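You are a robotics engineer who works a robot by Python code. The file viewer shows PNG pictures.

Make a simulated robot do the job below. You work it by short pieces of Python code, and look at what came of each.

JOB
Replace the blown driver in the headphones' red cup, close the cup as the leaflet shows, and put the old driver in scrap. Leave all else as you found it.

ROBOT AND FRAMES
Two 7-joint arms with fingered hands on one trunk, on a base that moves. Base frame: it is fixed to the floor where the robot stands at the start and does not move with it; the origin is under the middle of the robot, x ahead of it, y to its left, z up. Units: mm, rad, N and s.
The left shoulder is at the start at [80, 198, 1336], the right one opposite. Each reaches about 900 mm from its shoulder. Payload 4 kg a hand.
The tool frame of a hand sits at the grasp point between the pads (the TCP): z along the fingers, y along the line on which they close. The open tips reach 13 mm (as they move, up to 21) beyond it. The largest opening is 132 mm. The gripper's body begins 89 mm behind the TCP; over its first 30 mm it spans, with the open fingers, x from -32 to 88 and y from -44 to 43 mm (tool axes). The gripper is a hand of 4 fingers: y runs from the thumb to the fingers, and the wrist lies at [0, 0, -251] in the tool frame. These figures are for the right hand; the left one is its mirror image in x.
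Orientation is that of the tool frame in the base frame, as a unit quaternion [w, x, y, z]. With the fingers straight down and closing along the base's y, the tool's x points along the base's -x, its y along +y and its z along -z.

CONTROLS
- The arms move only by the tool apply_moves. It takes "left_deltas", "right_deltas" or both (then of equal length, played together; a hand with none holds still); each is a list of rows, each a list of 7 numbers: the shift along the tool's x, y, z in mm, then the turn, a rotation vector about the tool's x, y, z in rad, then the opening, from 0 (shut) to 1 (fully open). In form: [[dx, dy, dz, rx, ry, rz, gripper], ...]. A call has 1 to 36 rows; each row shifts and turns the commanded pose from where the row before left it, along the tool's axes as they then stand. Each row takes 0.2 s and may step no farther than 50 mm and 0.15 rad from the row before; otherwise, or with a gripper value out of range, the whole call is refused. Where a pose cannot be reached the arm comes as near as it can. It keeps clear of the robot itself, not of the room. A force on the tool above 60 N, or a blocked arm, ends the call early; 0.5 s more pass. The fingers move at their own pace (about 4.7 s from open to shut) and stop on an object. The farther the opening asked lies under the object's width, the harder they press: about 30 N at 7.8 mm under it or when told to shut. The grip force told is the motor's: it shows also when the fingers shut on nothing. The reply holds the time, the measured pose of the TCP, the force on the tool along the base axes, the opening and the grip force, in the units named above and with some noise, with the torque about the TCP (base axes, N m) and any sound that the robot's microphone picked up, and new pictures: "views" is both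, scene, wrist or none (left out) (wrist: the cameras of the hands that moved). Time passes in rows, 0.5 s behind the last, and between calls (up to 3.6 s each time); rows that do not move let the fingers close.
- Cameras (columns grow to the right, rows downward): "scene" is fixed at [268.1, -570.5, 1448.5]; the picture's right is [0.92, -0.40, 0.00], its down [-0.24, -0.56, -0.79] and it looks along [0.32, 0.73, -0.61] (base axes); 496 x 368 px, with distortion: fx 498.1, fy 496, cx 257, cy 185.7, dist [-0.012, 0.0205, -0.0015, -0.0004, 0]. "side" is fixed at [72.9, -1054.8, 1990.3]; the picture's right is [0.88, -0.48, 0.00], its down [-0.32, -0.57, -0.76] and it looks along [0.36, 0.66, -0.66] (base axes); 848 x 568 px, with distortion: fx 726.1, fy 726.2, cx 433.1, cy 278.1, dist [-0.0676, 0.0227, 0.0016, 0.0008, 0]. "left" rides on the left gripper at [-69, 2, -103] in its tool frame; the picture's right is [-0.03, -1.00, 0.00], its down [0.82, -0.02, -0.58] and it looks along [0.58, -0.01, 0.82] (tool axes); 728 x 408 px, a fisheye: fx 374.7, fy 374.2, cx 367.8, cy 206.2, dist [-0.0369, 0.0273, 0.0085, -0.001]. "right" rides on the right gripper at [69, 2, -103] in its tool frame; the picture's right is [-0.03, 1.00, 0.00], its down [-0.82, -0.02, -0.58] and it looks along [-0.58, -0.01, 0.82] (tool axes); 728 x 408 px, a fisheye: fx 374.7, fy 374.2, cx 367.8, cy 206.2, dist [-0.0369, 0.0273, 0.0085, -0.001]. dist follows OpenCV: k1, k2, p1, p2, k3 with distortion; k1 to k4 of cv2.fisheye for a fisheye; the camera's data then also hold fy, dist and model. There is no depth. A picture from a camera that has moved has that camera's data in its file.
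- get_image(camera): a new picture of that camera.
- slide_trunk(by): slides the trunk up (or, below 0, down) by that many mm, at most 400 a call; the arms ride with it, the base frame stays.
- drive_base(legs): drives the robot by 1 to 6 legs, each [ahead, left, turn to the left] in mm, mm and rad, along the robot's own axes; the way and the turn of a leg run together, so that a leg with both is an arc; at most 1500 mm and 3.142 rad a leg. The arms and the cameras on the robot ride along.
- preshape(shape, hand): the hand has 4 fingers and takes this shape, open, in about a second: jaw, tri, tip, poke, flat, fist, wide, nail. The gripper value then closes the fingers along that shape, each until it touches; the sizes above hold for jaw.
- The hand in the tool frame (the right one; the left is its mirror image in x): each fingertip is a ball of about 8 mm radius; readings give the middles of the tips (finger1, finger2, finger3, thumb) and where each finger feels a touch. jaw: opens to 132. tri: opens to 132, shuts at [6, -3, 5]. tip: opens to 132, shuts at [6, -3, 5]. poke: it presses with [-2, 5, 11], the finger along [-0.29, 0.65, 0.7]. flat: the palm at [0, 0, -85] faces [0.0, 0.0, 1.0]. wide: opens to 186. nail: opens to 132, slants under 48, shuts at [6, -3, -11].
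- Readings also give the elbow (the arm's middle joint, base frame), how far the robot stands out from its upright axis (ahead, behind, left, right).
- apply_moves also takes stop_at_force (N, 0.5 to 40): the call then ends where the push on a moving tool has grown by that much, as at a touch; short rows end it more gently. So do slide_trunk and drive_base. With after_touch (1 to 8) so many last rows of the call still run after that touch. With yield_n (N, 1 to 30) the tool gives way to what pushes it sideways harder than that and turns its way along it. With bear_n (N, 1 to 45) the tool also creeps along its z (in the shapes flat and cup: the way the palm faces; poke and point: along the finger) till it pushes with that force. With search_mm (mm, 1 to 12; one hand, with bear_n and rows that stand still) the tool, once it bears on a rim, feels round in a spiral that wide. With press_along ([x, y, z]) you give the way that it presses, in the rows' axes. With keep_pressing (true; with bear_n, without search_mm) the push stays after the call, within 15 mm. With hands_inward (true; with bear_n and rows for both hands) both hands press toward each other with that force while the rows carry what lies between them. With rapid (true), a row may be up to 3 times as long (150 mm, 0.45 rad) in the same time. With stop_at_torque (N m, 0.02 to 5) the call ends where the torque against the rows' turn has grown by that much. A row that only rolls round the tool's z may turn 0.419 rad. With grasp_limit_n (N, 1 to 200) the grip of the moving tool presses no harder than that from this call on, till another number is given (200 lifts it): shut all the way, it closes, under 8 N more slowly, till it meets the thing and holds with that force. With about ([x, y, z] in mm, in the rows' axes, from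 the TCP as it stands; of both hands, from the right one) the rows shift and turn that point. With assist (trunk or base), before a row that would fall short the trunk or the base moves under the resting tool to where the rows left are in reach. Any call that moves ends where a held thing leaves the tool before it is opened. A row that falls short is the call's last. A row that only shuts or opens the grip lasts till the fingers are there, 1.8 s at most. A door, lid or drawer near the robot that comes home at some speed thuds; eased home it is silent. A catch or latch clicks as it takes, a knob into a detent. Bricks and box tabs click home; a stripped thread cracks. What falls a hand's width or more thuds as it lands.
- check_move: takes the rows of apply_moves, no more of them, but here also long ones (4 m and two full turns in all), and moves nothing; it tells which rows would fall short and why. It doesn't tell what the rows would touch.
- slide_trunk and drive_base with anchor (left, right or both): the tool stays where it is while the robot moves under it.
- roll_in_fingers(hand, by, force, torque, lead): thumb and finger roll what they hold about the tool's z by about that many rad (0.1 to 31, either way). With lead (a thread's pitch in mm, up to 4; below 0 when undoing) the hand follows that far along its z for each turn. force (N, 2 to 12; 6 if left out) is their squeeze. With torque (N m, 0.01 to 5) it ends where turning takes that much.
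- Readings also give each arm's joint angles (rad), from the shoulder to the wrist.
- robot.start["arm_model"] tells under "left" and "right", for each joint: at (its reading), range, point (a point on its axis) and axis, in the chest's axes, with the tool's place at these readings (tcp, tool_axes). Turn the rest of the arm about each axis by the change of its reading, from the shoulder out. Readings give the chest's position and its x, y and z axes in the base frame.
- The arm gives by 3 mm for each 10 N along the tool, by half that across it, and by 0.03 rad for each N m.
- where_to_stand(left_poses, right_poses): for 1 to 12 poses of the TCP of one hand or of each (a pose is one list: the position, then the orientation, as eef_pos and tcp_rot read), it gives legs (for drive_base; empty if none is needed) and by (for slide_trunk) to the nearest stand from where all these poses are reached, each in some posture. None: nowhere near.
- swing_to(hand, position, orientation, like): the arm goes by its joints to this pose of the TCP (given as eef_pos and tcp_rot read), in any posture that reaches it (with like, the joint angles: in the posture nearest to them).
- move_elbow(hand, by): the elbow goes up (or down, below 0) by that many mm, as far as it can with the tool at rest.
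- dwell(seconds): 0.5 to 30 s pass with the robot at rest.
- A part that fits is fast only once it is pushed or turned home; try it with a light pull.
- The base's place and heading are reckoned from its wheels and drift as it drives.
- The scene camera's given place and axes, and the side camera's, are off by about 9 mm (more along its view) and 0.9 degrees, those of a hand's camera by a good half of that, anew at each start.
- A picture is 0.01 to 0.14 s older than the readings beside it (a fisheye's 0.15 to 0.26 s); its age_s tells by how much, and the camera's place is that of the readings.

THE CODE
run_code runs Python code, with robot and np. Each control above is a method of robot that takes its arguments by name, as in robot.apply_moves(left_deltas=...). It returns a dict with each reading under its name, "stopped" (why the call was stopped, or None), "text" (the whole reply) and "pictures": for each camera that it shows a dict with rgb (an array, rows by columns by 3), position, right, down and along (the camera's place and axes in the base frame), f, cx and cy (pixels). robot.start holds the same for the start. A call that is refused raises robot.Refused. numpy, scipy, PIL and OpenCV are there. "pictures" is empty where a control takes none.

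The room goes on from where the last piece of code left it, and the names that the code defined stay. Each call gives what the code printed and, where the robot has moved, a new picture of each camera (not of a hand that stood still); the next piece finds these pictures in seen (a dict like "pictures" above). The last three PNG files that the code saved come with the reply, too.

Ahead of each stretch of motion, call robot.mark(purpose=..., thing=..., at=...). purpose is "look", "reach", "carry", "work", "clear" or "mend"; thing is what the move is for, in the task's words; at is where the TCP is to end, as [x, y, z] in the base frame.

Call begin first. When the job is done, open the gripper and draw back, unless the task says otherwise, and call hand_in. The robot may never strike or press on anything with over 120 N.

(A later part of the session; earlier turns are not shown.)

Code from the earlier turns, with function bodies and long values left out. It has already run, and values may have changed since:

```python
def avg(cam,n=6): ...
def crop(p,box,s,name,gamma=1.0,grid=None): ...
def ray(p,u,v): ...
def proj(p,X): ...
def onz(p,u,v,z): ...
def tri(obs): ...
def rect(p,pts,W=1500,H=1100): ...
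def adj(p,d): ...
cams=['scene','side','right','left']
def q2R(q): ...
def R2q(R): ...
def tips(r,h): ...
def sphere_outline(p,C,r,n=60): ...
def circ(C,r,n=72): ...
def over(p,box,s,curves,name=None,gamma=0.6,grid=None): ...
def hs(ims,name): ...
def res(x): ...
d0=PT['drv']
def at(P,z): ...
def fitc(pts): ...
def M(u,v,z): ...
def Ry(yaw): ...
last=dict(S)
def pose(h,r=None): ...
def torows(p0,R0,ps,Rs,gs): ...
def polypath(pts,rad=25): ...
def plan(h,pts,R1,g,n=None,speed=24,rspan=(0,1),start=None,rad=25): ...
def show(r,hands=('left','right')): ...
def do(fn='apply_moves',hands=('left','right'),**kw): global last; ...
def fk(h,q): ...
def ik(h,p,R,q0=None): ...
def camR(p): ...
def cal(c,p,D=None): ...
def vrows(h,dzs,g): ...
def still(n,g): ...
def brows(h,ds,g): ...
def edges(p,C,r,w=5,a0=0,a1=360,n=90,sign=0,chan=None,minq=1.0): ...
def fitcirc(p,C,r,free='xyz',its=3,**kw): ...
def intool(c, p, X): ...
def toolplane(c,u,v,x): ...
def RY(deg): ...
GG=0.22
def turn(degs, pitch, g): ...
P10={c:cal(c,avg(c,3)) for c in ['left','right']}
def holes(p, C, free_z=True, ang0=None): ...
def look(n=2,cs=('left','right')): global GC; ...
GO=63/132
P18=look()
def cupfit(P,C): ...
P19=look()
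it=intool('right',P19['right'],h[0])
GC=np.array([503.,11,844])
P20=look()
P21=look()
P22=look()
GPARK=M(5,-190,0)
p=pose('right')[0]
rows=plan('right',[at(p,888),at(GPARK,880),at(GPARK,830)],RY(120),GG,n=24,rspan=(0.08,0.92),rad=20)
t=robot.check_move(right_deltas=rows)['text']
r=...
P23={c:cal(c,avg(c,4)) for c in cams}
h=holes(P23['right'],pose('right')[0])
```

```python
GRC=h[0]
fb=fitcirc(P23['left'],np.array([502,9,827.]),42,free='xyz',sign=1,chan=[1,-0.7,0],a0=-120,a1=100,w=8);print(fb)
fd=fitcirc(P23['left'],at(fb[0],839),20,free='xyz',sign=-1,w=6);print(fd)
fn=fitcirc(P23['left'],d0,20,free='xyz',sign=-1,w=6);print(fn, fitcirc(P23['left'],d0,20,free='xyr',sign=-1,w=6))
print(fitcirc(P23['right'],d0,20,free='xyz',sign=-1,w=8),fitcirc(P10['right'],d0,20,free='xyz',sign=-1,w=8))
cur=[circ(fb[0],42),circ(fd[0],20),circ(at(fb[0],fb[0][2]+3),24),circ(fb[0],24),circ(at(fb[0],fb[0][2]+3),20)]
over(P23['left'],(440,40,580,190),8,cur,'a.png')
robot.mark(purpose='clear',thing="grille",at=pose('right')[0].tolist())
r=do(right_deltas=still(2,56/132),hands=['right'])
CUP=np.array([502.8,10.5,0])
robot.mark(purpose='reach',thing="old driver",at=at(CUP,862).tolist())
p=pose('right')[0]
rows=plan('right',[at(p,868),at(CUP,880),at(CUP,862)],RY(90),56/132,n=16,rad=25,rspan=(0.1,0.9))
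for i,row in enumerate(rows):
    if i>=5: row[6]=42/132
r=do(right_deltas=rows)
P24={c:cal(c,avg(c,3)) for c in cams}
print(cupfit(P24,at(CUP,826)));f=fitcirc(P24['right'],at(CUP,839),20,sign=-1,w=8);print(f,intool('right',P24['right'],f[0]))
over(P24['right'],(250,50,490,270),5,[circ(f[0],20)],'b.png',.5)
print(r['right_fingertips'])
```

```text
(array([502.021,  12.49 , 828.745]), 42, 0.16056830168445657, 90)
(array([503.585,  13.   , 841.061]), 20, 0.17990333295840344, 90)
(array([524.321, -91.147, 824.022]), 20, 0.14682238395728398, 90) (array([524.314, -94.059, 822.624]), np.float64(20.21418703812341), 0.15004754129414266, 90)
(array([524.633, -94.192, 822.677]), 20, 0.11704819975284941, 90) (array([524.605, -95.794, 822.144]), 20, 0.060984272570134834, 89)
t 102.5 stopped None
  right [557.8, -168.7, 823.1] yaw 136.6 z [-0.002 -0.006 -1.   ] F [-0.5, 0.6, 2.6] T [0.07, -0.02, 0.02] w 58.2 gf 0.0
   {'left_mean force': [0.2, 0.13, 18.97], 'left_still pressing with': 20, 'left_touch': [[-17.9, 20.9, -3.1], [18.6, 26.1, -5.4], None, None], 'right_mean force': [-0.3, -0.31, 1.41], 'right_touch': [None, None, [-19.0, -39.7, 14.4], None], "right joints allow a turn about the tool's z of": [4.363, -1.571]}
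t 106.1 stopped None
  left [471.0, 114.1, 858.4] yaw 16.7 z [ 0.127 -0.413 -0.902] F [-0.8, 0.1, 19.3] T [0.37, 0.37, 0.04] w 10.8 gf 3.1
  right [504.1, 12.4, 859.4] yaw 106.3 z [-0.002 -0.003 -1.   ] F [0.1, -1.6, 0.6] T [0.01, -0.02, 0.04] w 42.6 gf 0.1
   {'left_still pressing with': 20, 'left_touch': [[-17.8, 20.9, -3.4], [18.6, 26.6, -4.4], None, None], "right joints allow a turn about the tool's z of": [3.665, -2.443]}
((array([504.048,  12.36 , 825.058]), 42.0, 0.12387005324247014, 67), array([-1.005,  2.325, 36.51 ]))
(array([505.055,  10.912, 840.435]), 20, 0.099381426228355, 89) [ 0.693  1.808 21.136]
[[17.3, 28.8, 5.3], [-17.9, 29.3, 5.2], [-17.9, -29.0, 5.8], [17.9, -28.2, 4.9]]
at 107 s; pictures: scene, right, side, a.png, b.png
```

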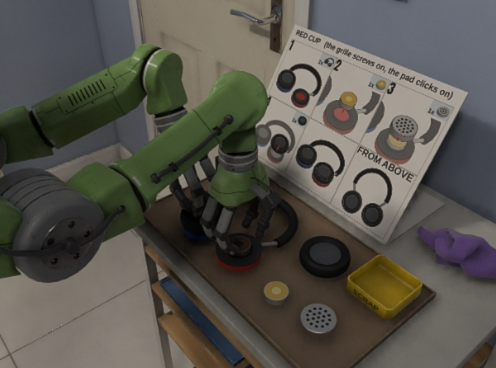

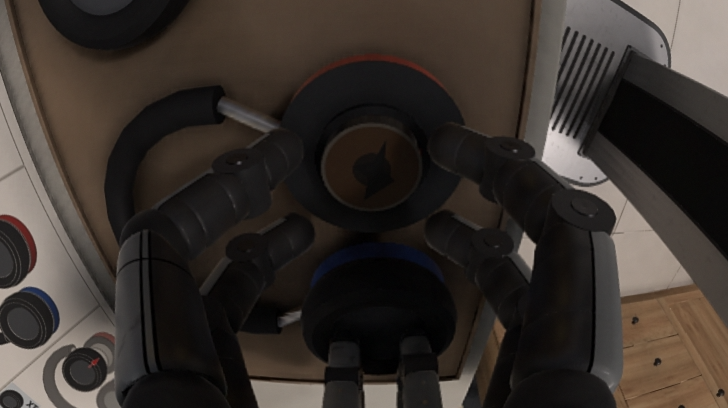

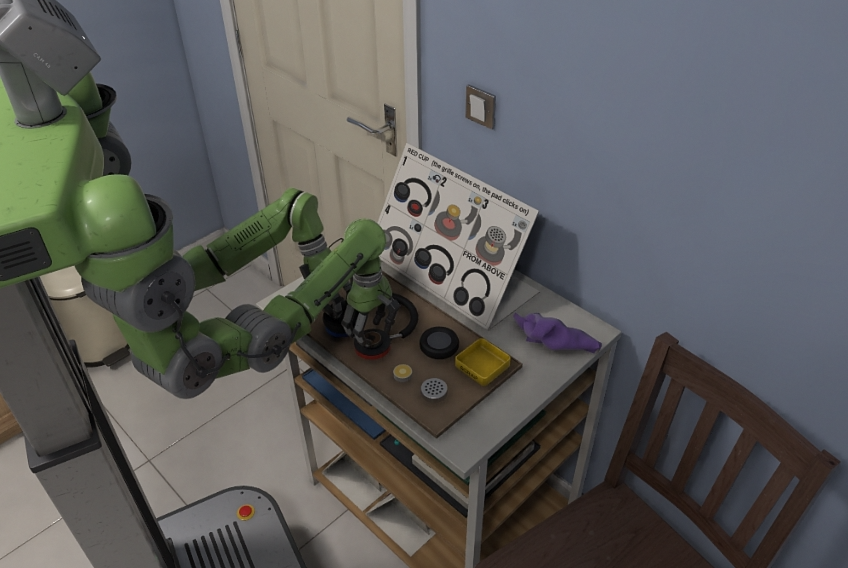

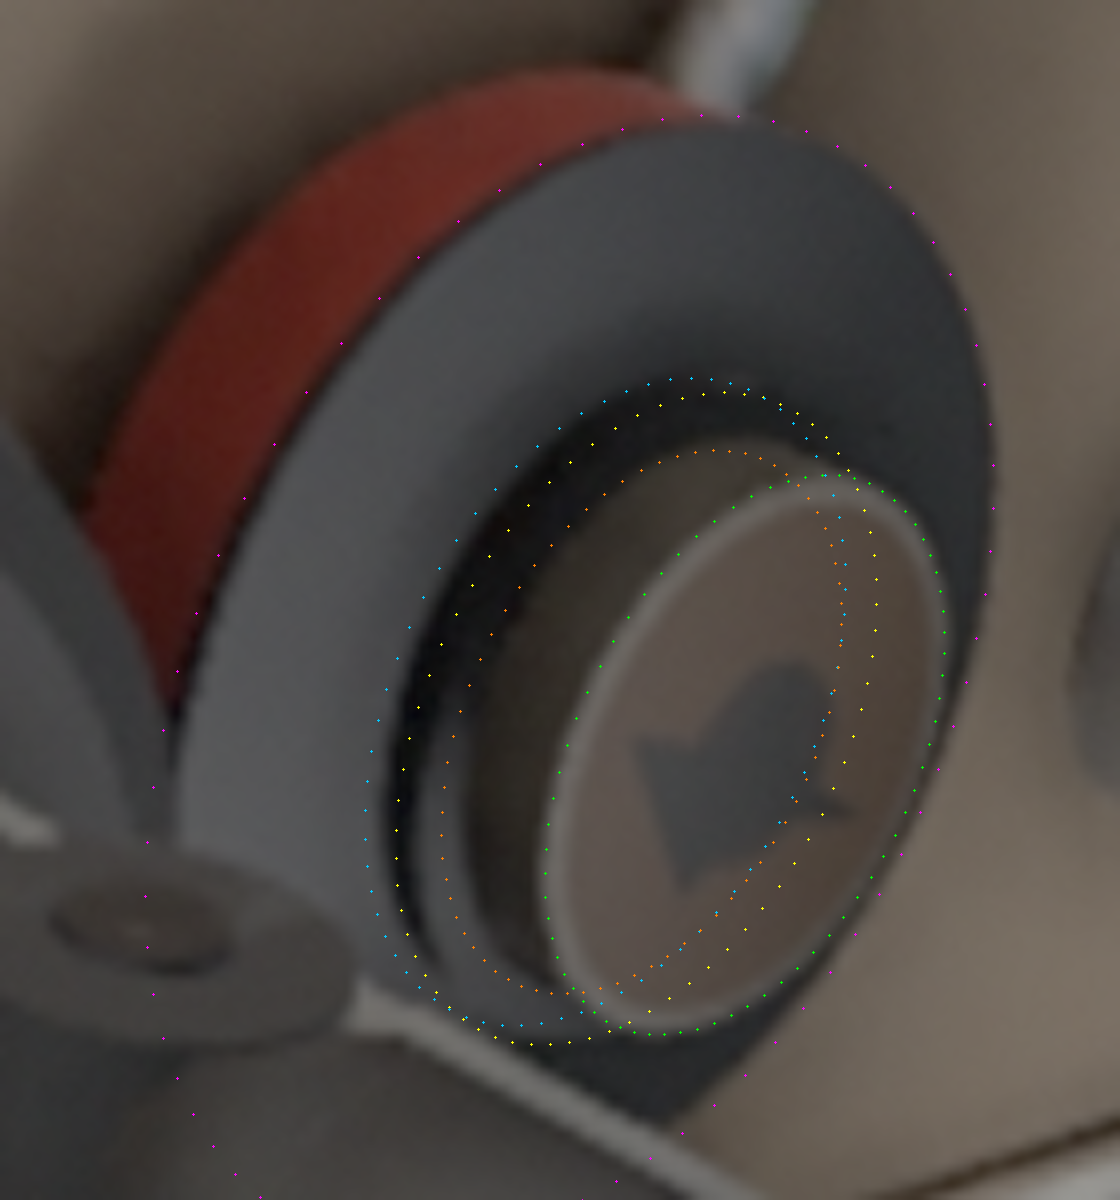

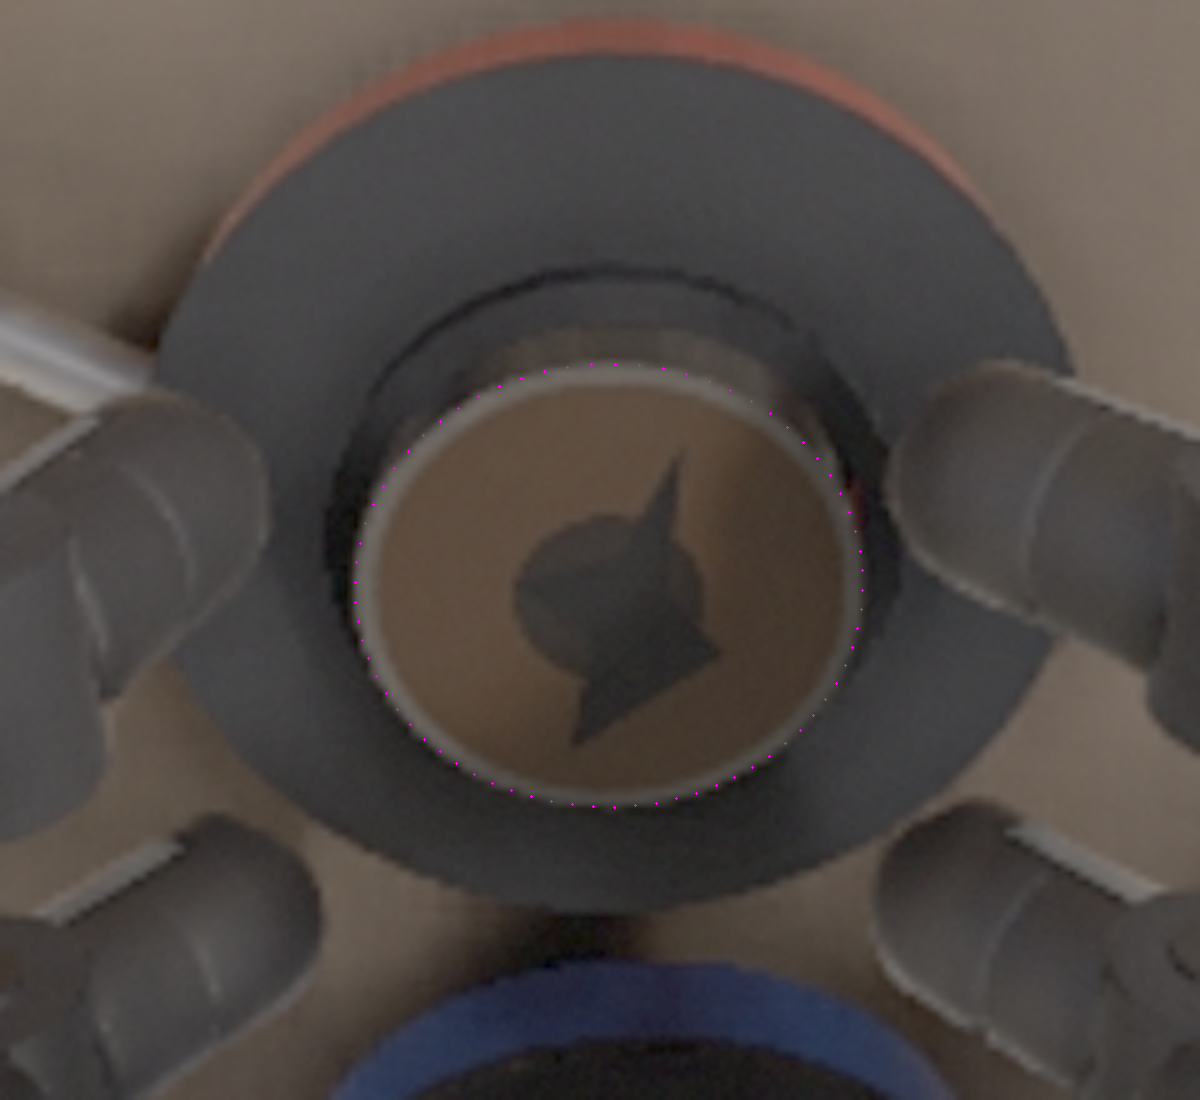

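```python
p,R=pose('right');tg=p+R@[0.4,1.9,19.2]
robot.mark(purpose='reach',thing="old driver",at=tg.tolist())
r=do(right_deltas=plan('right',[at(tg,852),tg],None,42/132,n=6),stop_at_force=3)
def look2(z=840):
    P={c:cal(c,avg(c,3)) for c in ('left','right')}
    fc=fitcirc(P['right'],at(CUP,827),41.4,free='xyz',sign=1,chan=[1,0,0],w=8);print('cup',fc,intool('right',P['right'],fc[0]))
    if z:
        f=fitcirc(P['right'],at(CUP,z),20,sign=-1,w=8);print('driver',f,intool('right',P['right'],f[0]))
    return P
P25=look2()
crop(P25['left'],(420,0,680,200),5,'a.png',.5,20)
```

```text
t 108.5 stopped None
  left [471.1, 114.1, 858.4] yaw 16.7 z [ 0.127 -0.413 -0.902] F [0.6, -0.8, 19.7] T [0.4, 0.33, -0.01] w 10.9 gf 3.2
  right [503.4, 10.5, 843.1] yaw 106.3 z [-0.001 -0.002 -1.   ] F [0.0, -0.6, 2.4] T [0.06, -0.02, -0.03] w 42.6 gf 0.1
   {'left_still pressing with': 20, 'left_touch': [[-16.8, 21.2, -2.9], [18.0, 25.6, -4.9], None, None], 'right_touch': [None, [-20.2, 29.3, 13.5], [-17.4, -27.3, 14.7], None], "right joints allow a turn about the tool's z of": [3.665, -2.618]}
cup (array([504.403,  11.667, 826.78 ]), 41.4, 0.12361018340912366, 56) [-0.857  0.326 16.019]
driver (array([505.033,  11.203, 839.936]), 20, 0.08198976415366133, 90) [-0.201 -0.116  2.865]
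at 109 s; pictures: scene, right, side, a.png
```

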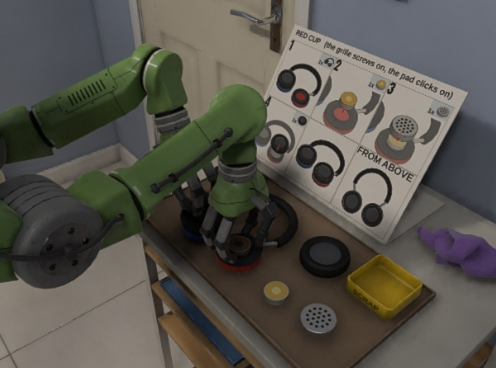

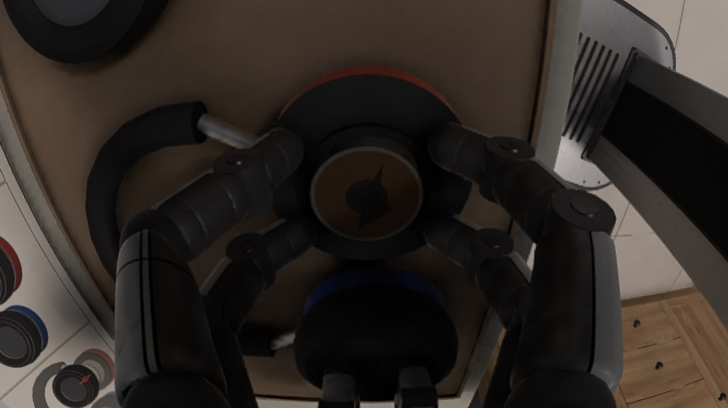

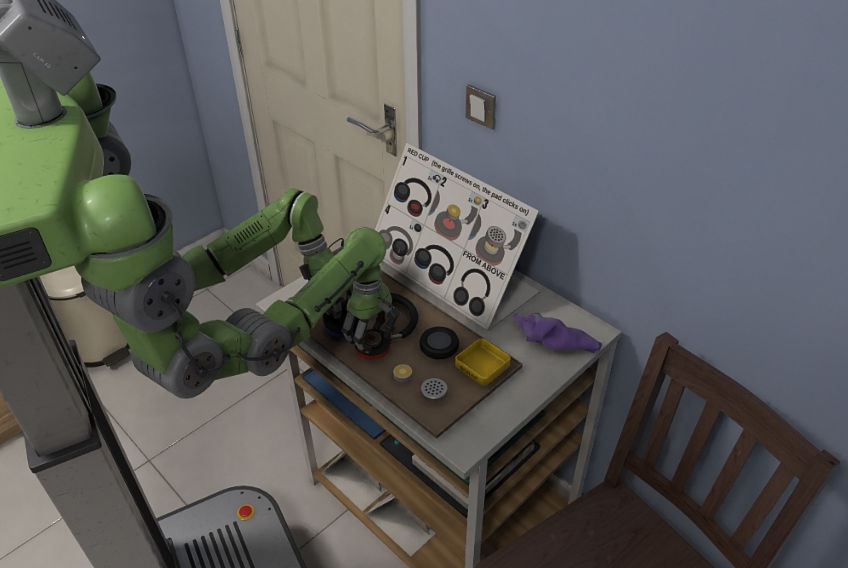

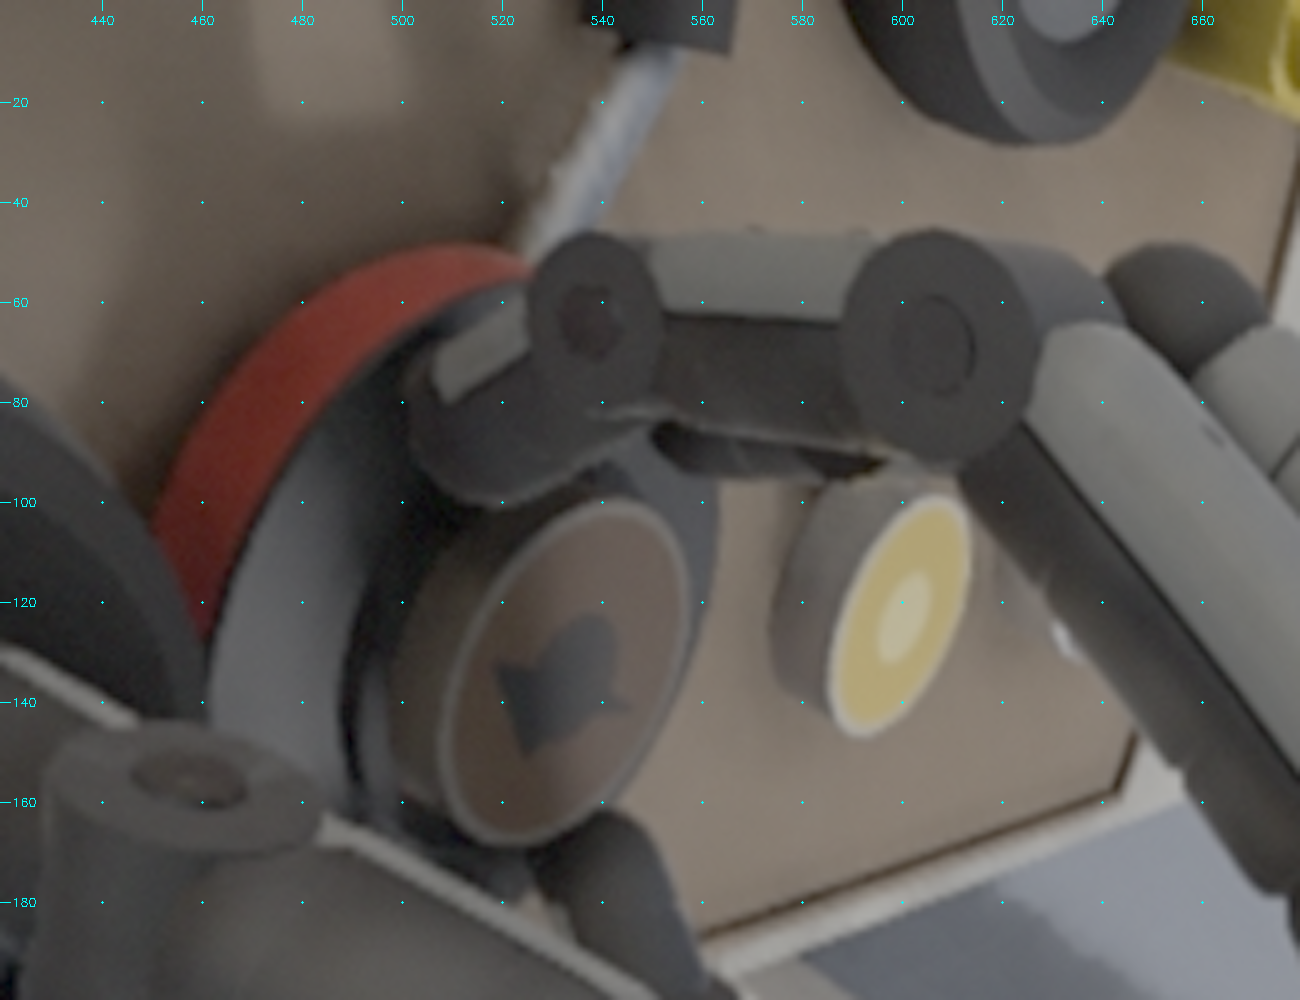

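```python
GD=0.05
r=do(right_deltas=vrows('right',[-1.0+2.8],42/132)+still(4,GD),grasp_limit_n=14)
print(r['right_fingertips'])
P26=look2();OLDGRIP=last
crop(P26['left'],(420,0,680,200),5,'a.png',.5,20)
```

```text
t 112.9 stopped None
  left [471.1, 114.3, 858.5] yaw 16.7 z [ 0.127 -0.413 -0.902] F [-0.8, 0.6, 19.7] T [0.43, 0.33, -0.02] w 11.0 gf 2.9
  right [502.8, 10.7, 843.2] yaw 106.4 z [ 0.    -0.003 -1.   ] F [0.0, -1.8, -0.3] T [0.07, -0.02, 0.05] w 23.2 gf 13.9
   {'left_mean force': [-0.19, 0.4, 19.42], 'left_still pressing with': 20, 'left_touch': [[-18.2, 20.9, -3.4], [18.7, 25.9, -4.9], None, None], 'right_mean force': [0.22, -0.83, 0.57], 'right_touch': [[13.8, 18.7, 12.4], [-13.5, 18.5, 13.4], [-12.7, -19.7, 13.5], [14.7, -16.1, 9.9]], "right joints allow a turn about the tool's z of": [3.665, -2.618]}
[[18.7, 19.2, 5.7], [-18.5, 20.2, 5.5], [-18.2, -20.6, 5.4], [19.8, -16.1, 4.3]]
cup (array([504.137,  12.061, 826.57 ]), 41.4, 0.16911663869054294, 56) [-1.277 -0.608 16.976]
driver (array([503.125,  11.846, 840.005]), 20, 0.2185722229742204, 80) [-1.349  0.441  3.543]
at 113 s; pictures: scene, right, side, a.png
```

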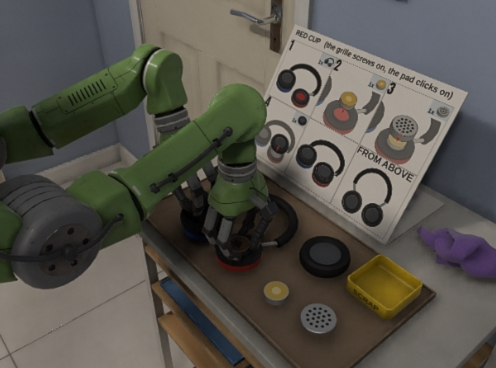

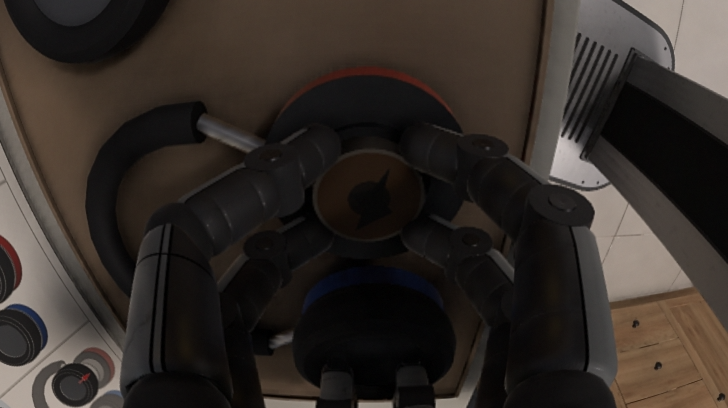

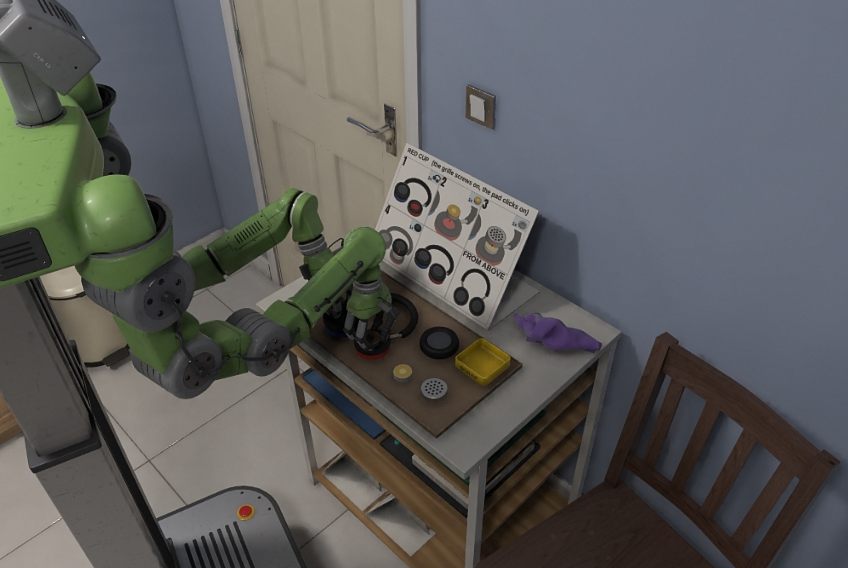

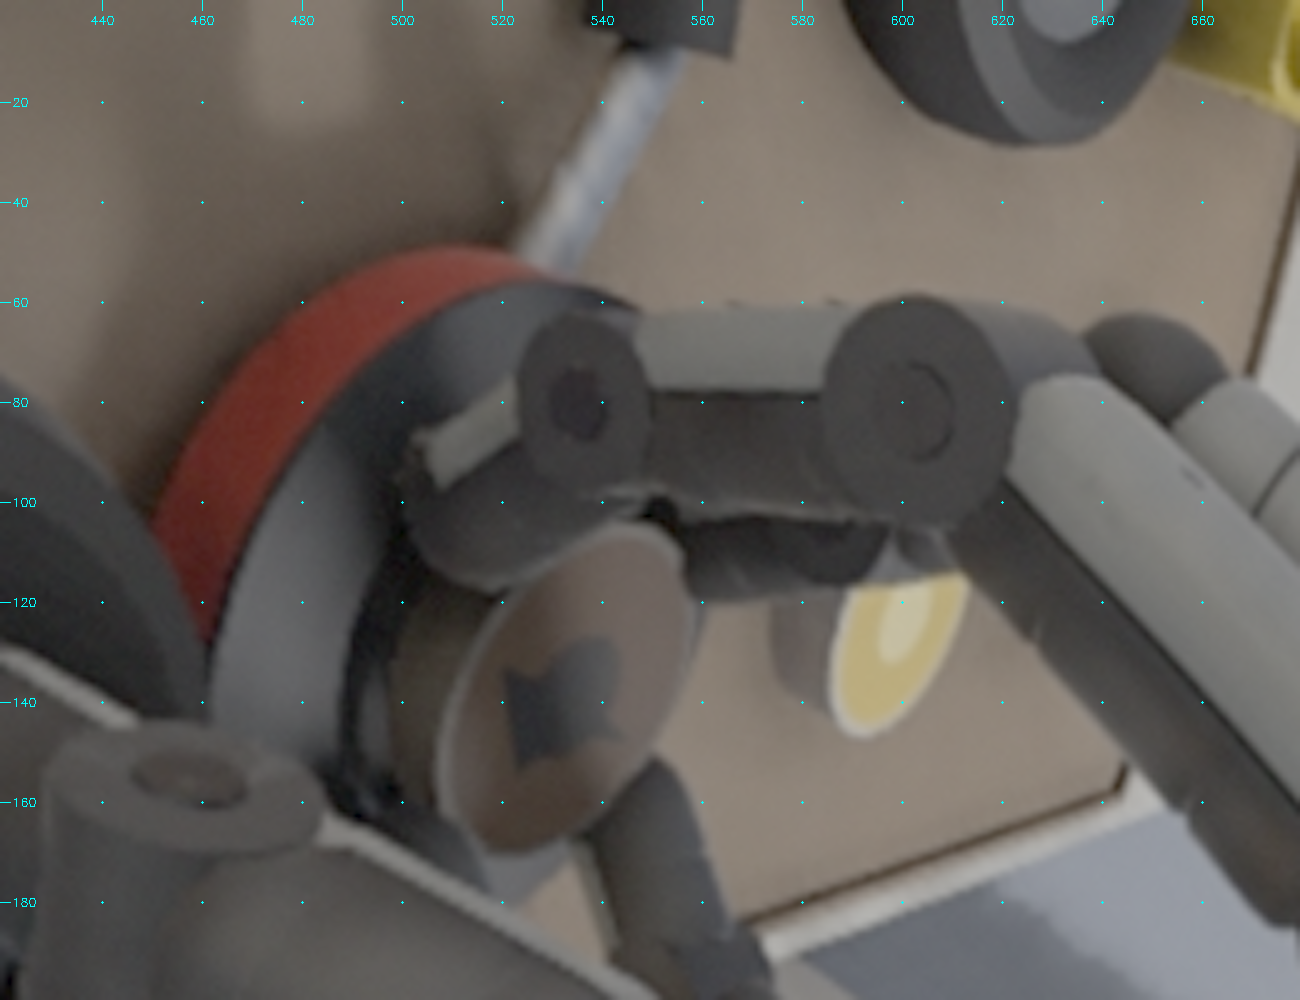

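```python
robot.mark(purpose='carry',thing="old driver",at=(pose('right')[0]+[0,0,2]).tolist())
r=do(right_deltas=vrows('right',[0.5,0.5,0.5,0.4],GD)+still(1,GD))
print(r['right_fingertips'])
P27=look2()
crop(P27['left'],(420,0,680,200),5,'a.png',.5,20)
```

```text
t 114.3 stopped None
  left [472.2, 113.7, 857.4] yaw 16.7 z [ 0.127 -0.413 -0.902] F [-0.2, 1.3, 20.3] T [0.4, 0.31, -0.01] w 10.9 gf 3.4
  right [502.3, 10.5, 844.5] yaw 106.4 z [-0.001 -0.004 -1.   ] F [-0.5, 0.0, -2.3] T [-0.08, -0.06, 0.07] w 23.2 gf 13.9
   {'left_still pressing with': 20, 'left_touch': [[-18.2, 21.2, -2.7], [19.8, 26.2, -5.3], None, None], 'right_touch': [[14.2, 17.5, 12.2], [-13.9, 18.6, 12.8], [-13.9, -19.8, 13.7], [15.1, -15.9, 9.8]], "right joints allow a turn about the tool's z of": [3.665, -2.618]}
[[18.7, 19.2, 5.7], [-18.5, 20.2, 5.5], [-18.2, -20.6, 5.4], [19.8, -16.1, 4.3]]
cup (array([502.962,  12.608, 827.344]), 41.4, 0.1465122945119468, 58) [-1.47  -0.54  17.582]
driver (array([502.068,  12.562, 841.047]), 20, 0.20453689935055763, 80) [-1.592  0.369  3.881]
at 115 s; pictures: scene, side, a.png
```

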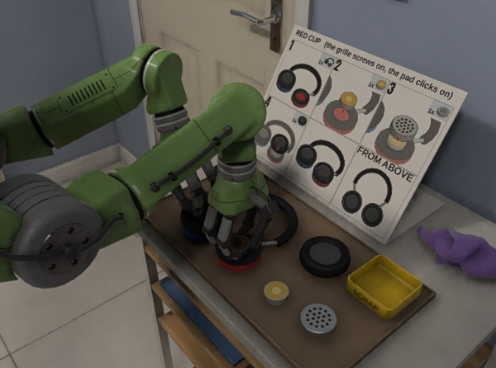

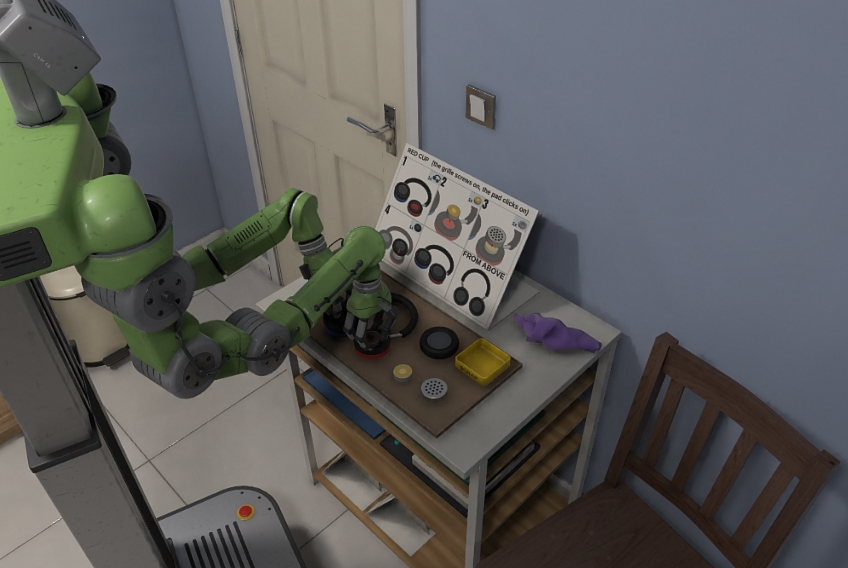

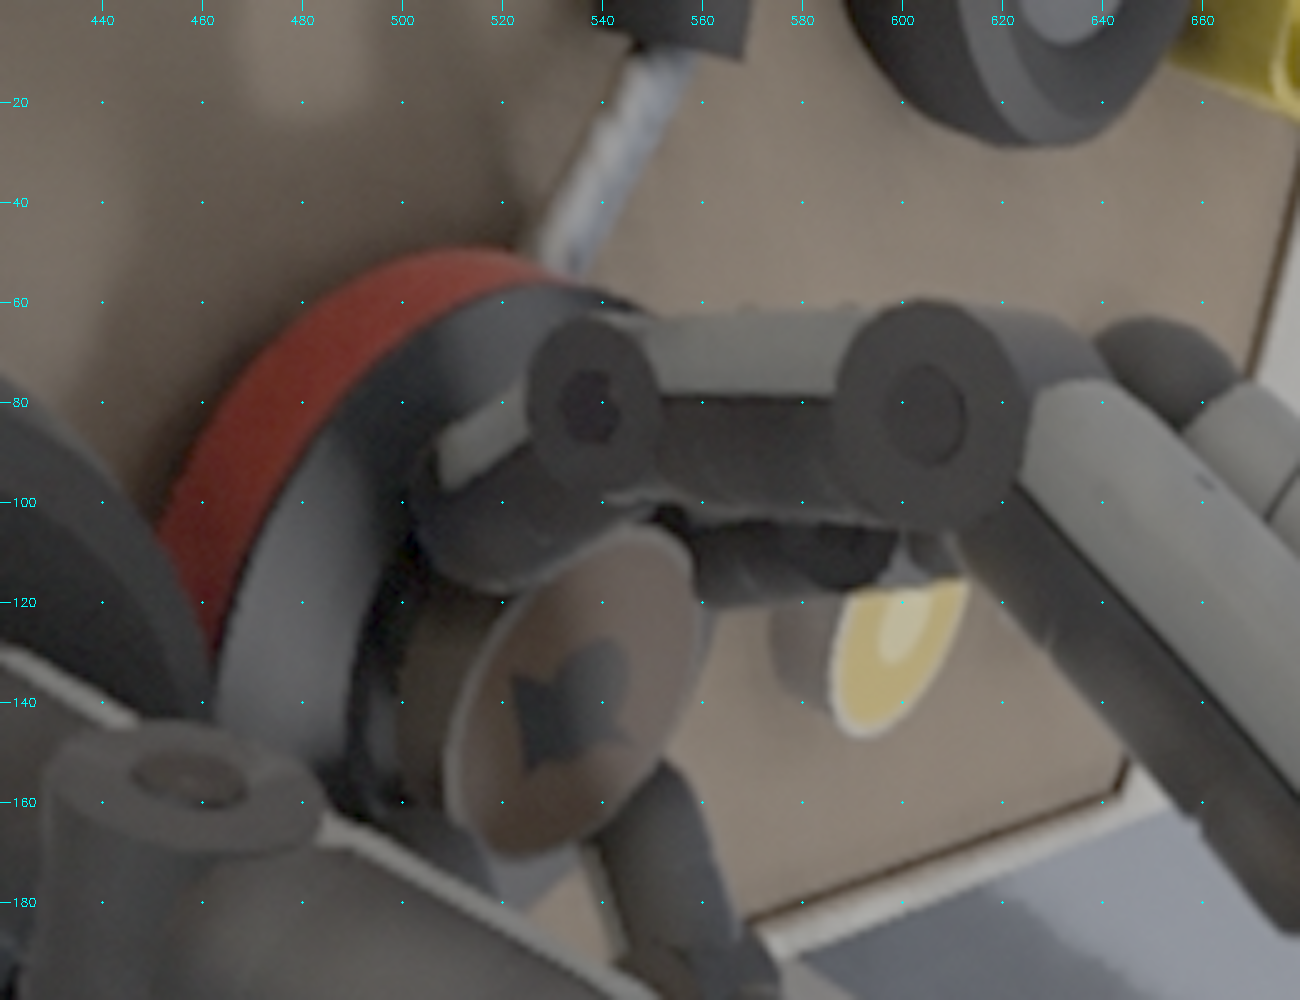

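```python
robot.mark(purpose='mend',thing="old driver (grip above the collar)",at=at(pose('right')[0],845.2).tolist())
r=do(right_deltas=still(2,33/132),hands=['right'])
print(r['right_fingertips'])
P28=look2()
crop(P28['left'],(420,0,680,200),5,'a.png',.5,20)
```

```text
t 115.8 stopped None
  right [503.2, 10.0, 846.6] yaw 106.3 z [-0.002 -0.003 -1.   ] F [0.6, 0.7, -0.3] T [0.01, 0.0, 0.0] w 33.2 gf 0.1
   {'left_mean force': [-0.33, 0.54, 19.48], 'left_still pressing with': 20, 'left_touch': [[-18.3, 21.1, -3.5], [17.8, 26.4, -5.3], None, None], 'right_mean force': [-0.36, 0.02, -1.35], "right joints allow a turn about the tool's z of": [3.665, -2.618]}
[[18.6, 23.9, 5.3], [-18.6, 24.1, 5.6], [-17.4, -25.1, 5.3], [18.4, -25.8, 6.0]]
cup (array([504.567,  12.072, 826.807]), 41.4, 0.1487383042542909, 60) [-1.415 -0.287 19.31 ]
driver (array([504.422,  11.808, 840.027]), 20, 0.07677266170907338, 90) [-1.174 -0.023  6.093]
at 116 s; pictures: scene, right, side, a.png
```

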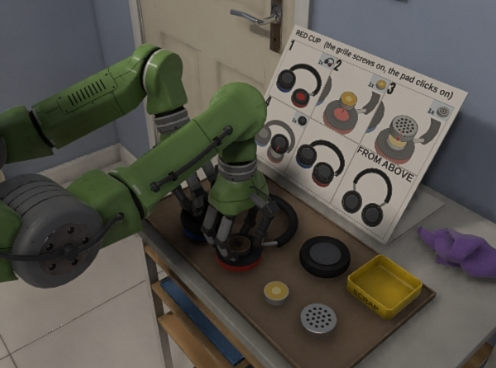

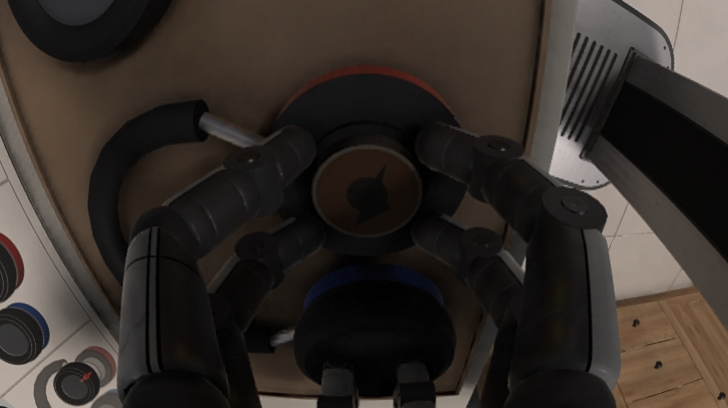

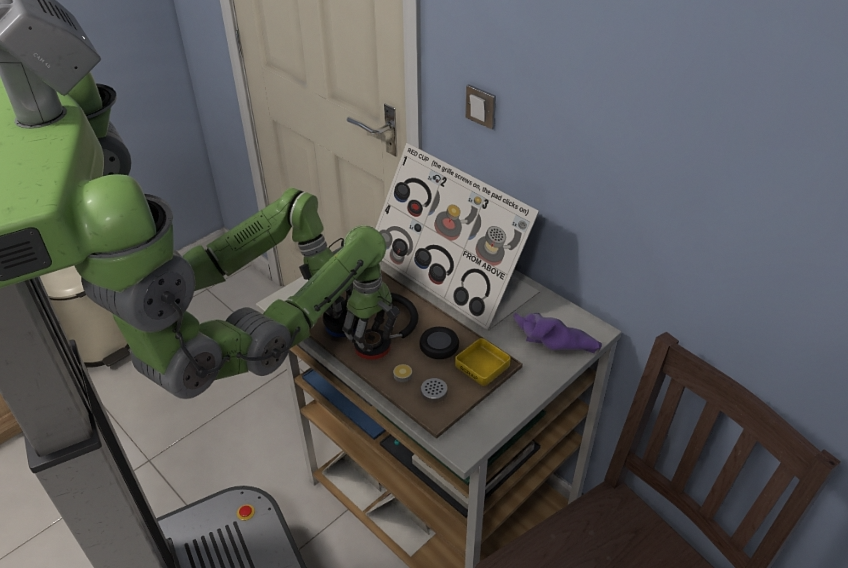

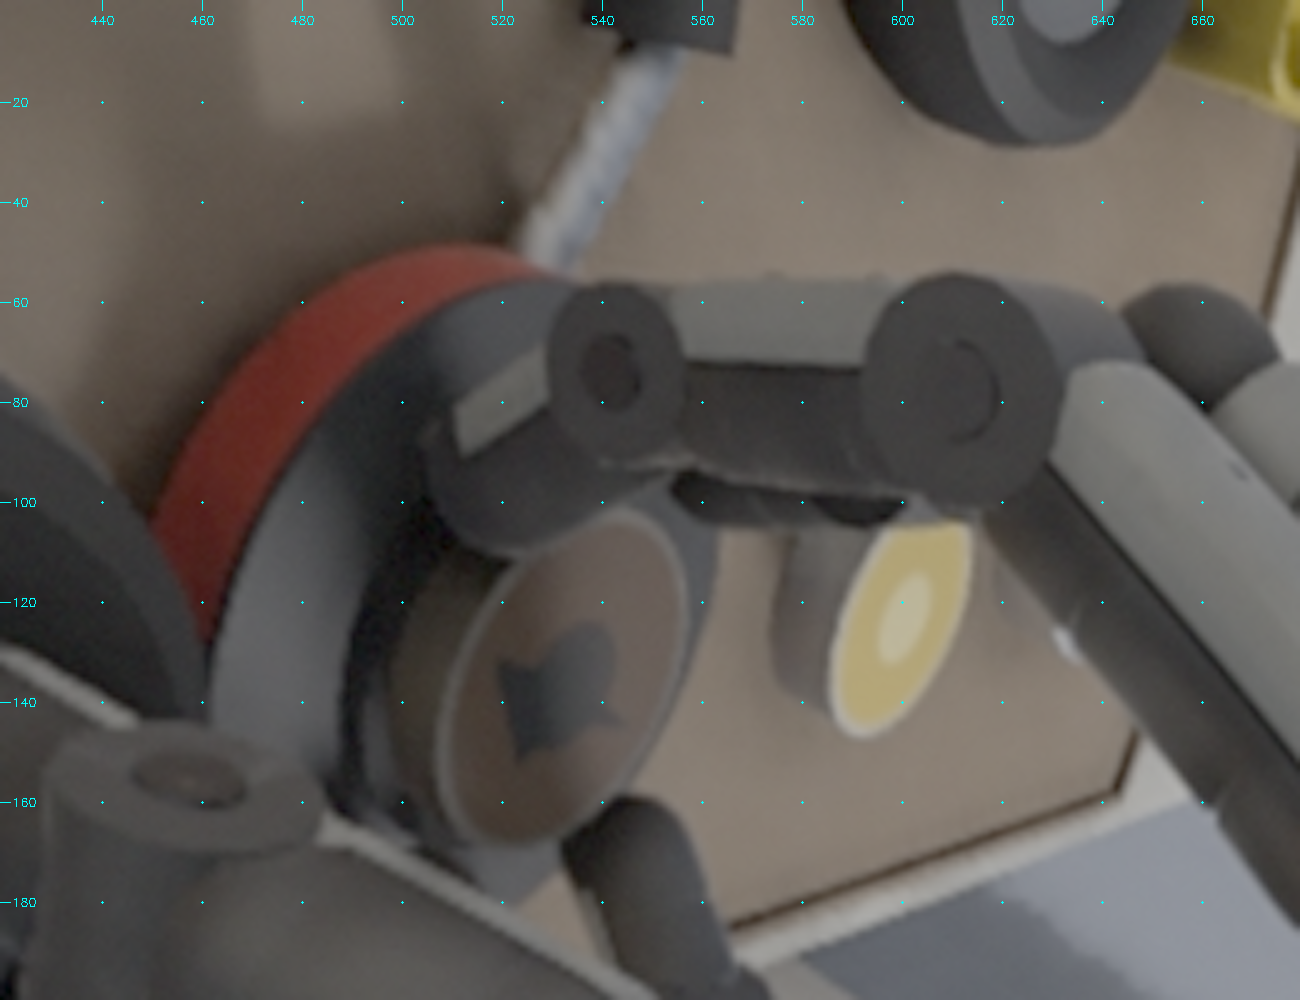

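```python
r=do(right_deltas=[[-0.4,0,0.8,0,0,0,GD]]+still(3,GD),grasp_limit_n=10)
print(r['right_fingertips'])
P29=look2();OLDGRIP=last
crop(P29['left'],(420,0,680,200),5,'a.png',.5,20)
```

```text
t 120.0 stopped None
  left [472.4, 113.3, 857.4] yaw 16.7 z [ 0.127 -0.413 -0.902] F [0.7, -0.3, 19.6] T [0.39, 0.34, -0.01] w 10.9 gf 3.2
  right [502.9, 11.7, 844.9] yaw 106.4 z [-0.002 -0.003 -1.   ] F [0.7, -1.0, 1.5] T [-0.03, 0.04, 0.03] w 21.0 gf 10.6
   {'left_mean force': [0.19, -0.23, 19.42], 'left_still pressing with': 20, 'left_touch': [[-17.4, 20.7, -3.0], [17.8, 26.7, -4.7], None, None], 'right_mean force': [0.04, -0.56, 1.35], 'right_touch': [[13.5, 17.6, 14.8], [-14.0, 17.6, 12.6], [-14.0, -20.3, 13.6], [15.2, -15.3, 10.0]], "right joints allow a turn about the tool's z of": [3.665, -2.618]}
[[17.5, 19.7, 4.7], [-17.8, 18.4, 4.6], [-18.7, -20.9, 5.7], [19.1, -17.8, 5.7]]
cup (array([503.378,  12.018, 827.059]), 41.4, 0.14933982591375639, 53) [-0.757 -0.6   18.62 ]
driver (array([502.69 ,  11.749, 840.219]), 20, 0.15149054843636733, 79) [-0.676  0.227  5.467]
at 120 s; pictures: scene, right, side, a.png
```

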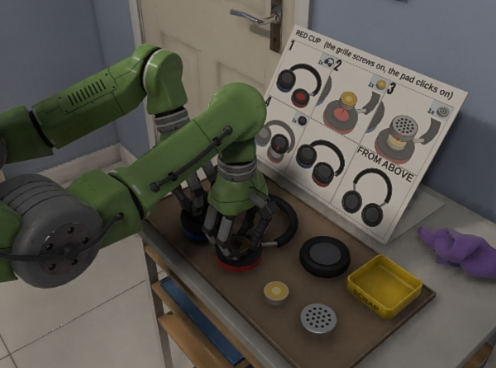

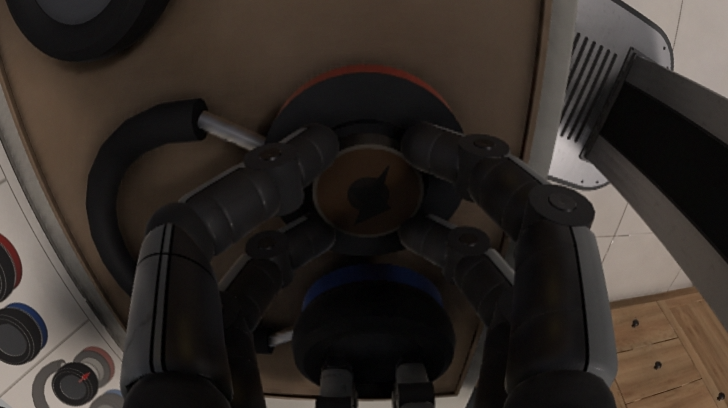

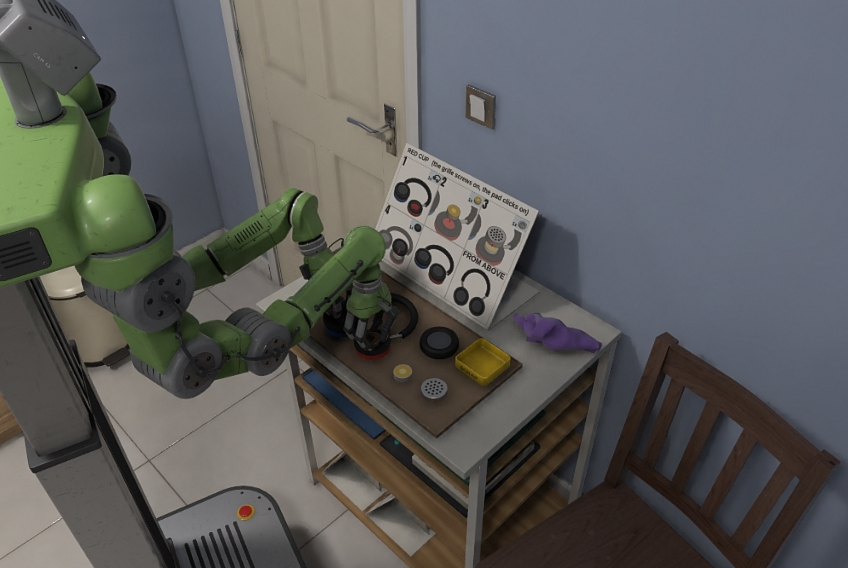

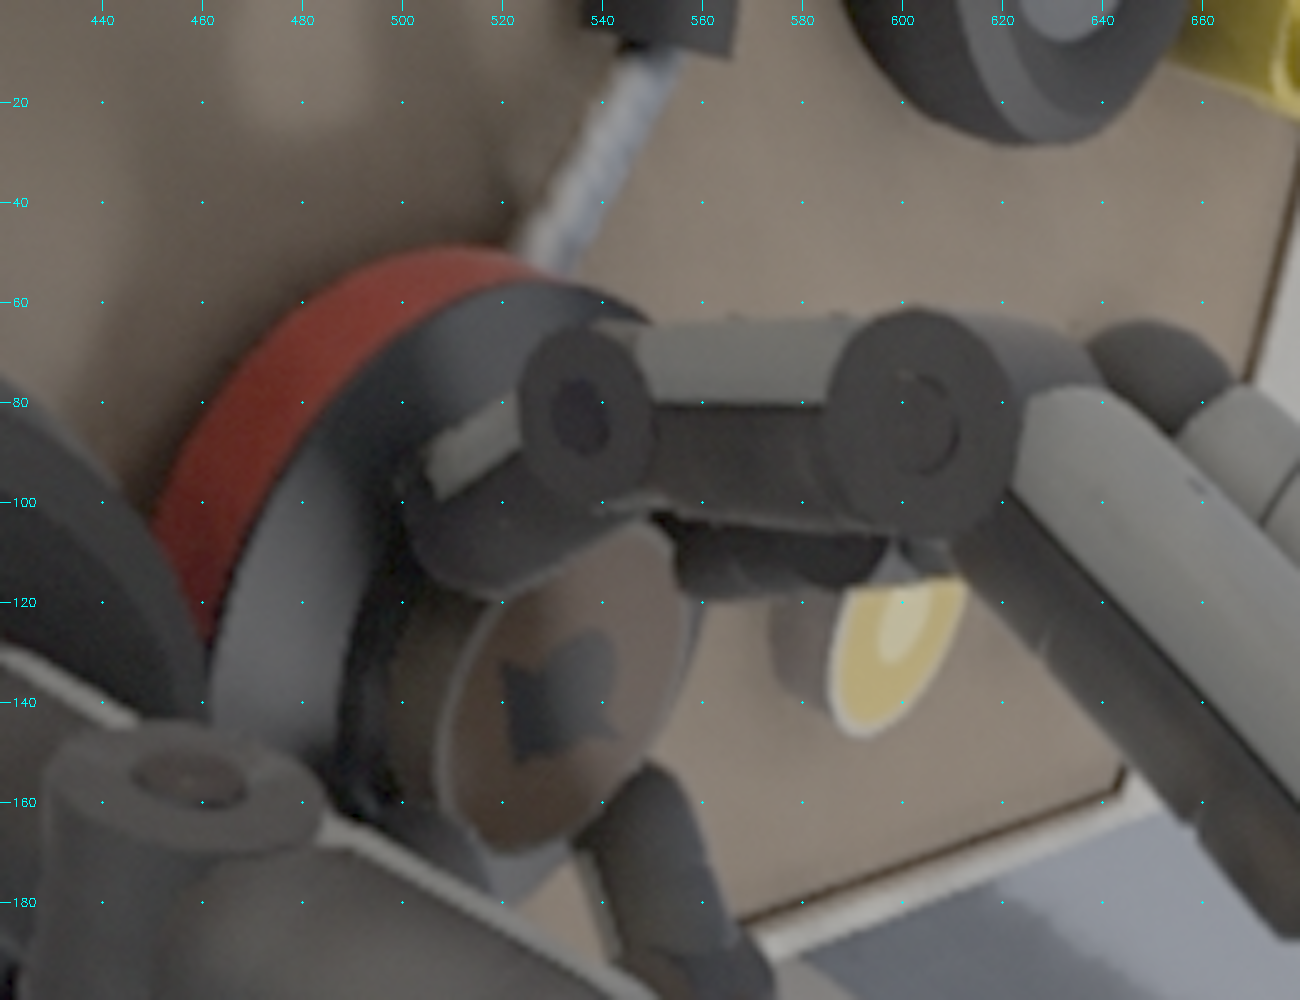

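```python
robot.mark(purpose='mend',thing="old driver (grip above the collar)",at=at(pose('right')[0],847.8).tolist())
r=do(right_deltas=still(1,29/132)+vrows('right',[1.7,1.5],29/132)+still(1,29/132)+still(3,GD),grasp_limit_n=10)
print(r['right_fingertips'])
P30=look2();OLDGRIP=last
crop(P30['left'],(420,0,680,200),5,'a.png',.5,20)
```

```text
t 122.9 stopped None
  left [472.3, 113.3, 857.3] yaw 16.7 z [ 0.127 -0.413 -0.902] F [0.9, -0.4, 18.9] T [0.4, 0.31, 0.0] w 10.9 gf 3.1
  right [502.6, 11.4, 849.6] yaw 106.4 z [ 0.002 -0.001 -1.   ] F [0.2, 0.6, 3.1] T [0.0, -0.03, 0.01] w 19.9 gf 10.1
   {'left_mean force': [0.38, 0.17, 19.21], 'left_still pressing with': 20, 'left_touch': [[-17.8, 21.2, -2.9], [17.6, 25.3, -5.9], None, None], 'right_mean force': [-0.03, 0.16, 1.73], 'right_touch': [[13.5, 13.5, 11.8], [-13.8, 12.2, 11.5], [-13.6, -12.9, 11.6], [15.7, -12.8, 11.1]], "right joints allow a turn about the tool's z of": [3.665, -2.618]}
[[18.3, 16.3, 3.8], [-17.8, 15.8, 3.9], [-18.4, -15.9, 4.1], [18.4, -13.2, 2.5]]
cup (array([504.034,  11.778, 826.224]), 41.4, 0.16032677834111908, 54) [-0.594  0.144 22.669]
driver (array([504.495,  11.081, 839.335]), 20, 0.11529517450298954, 50) [ 0.222 -0.094  9.559]
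at 123 s; pictures: scene, right, side, a.png
```

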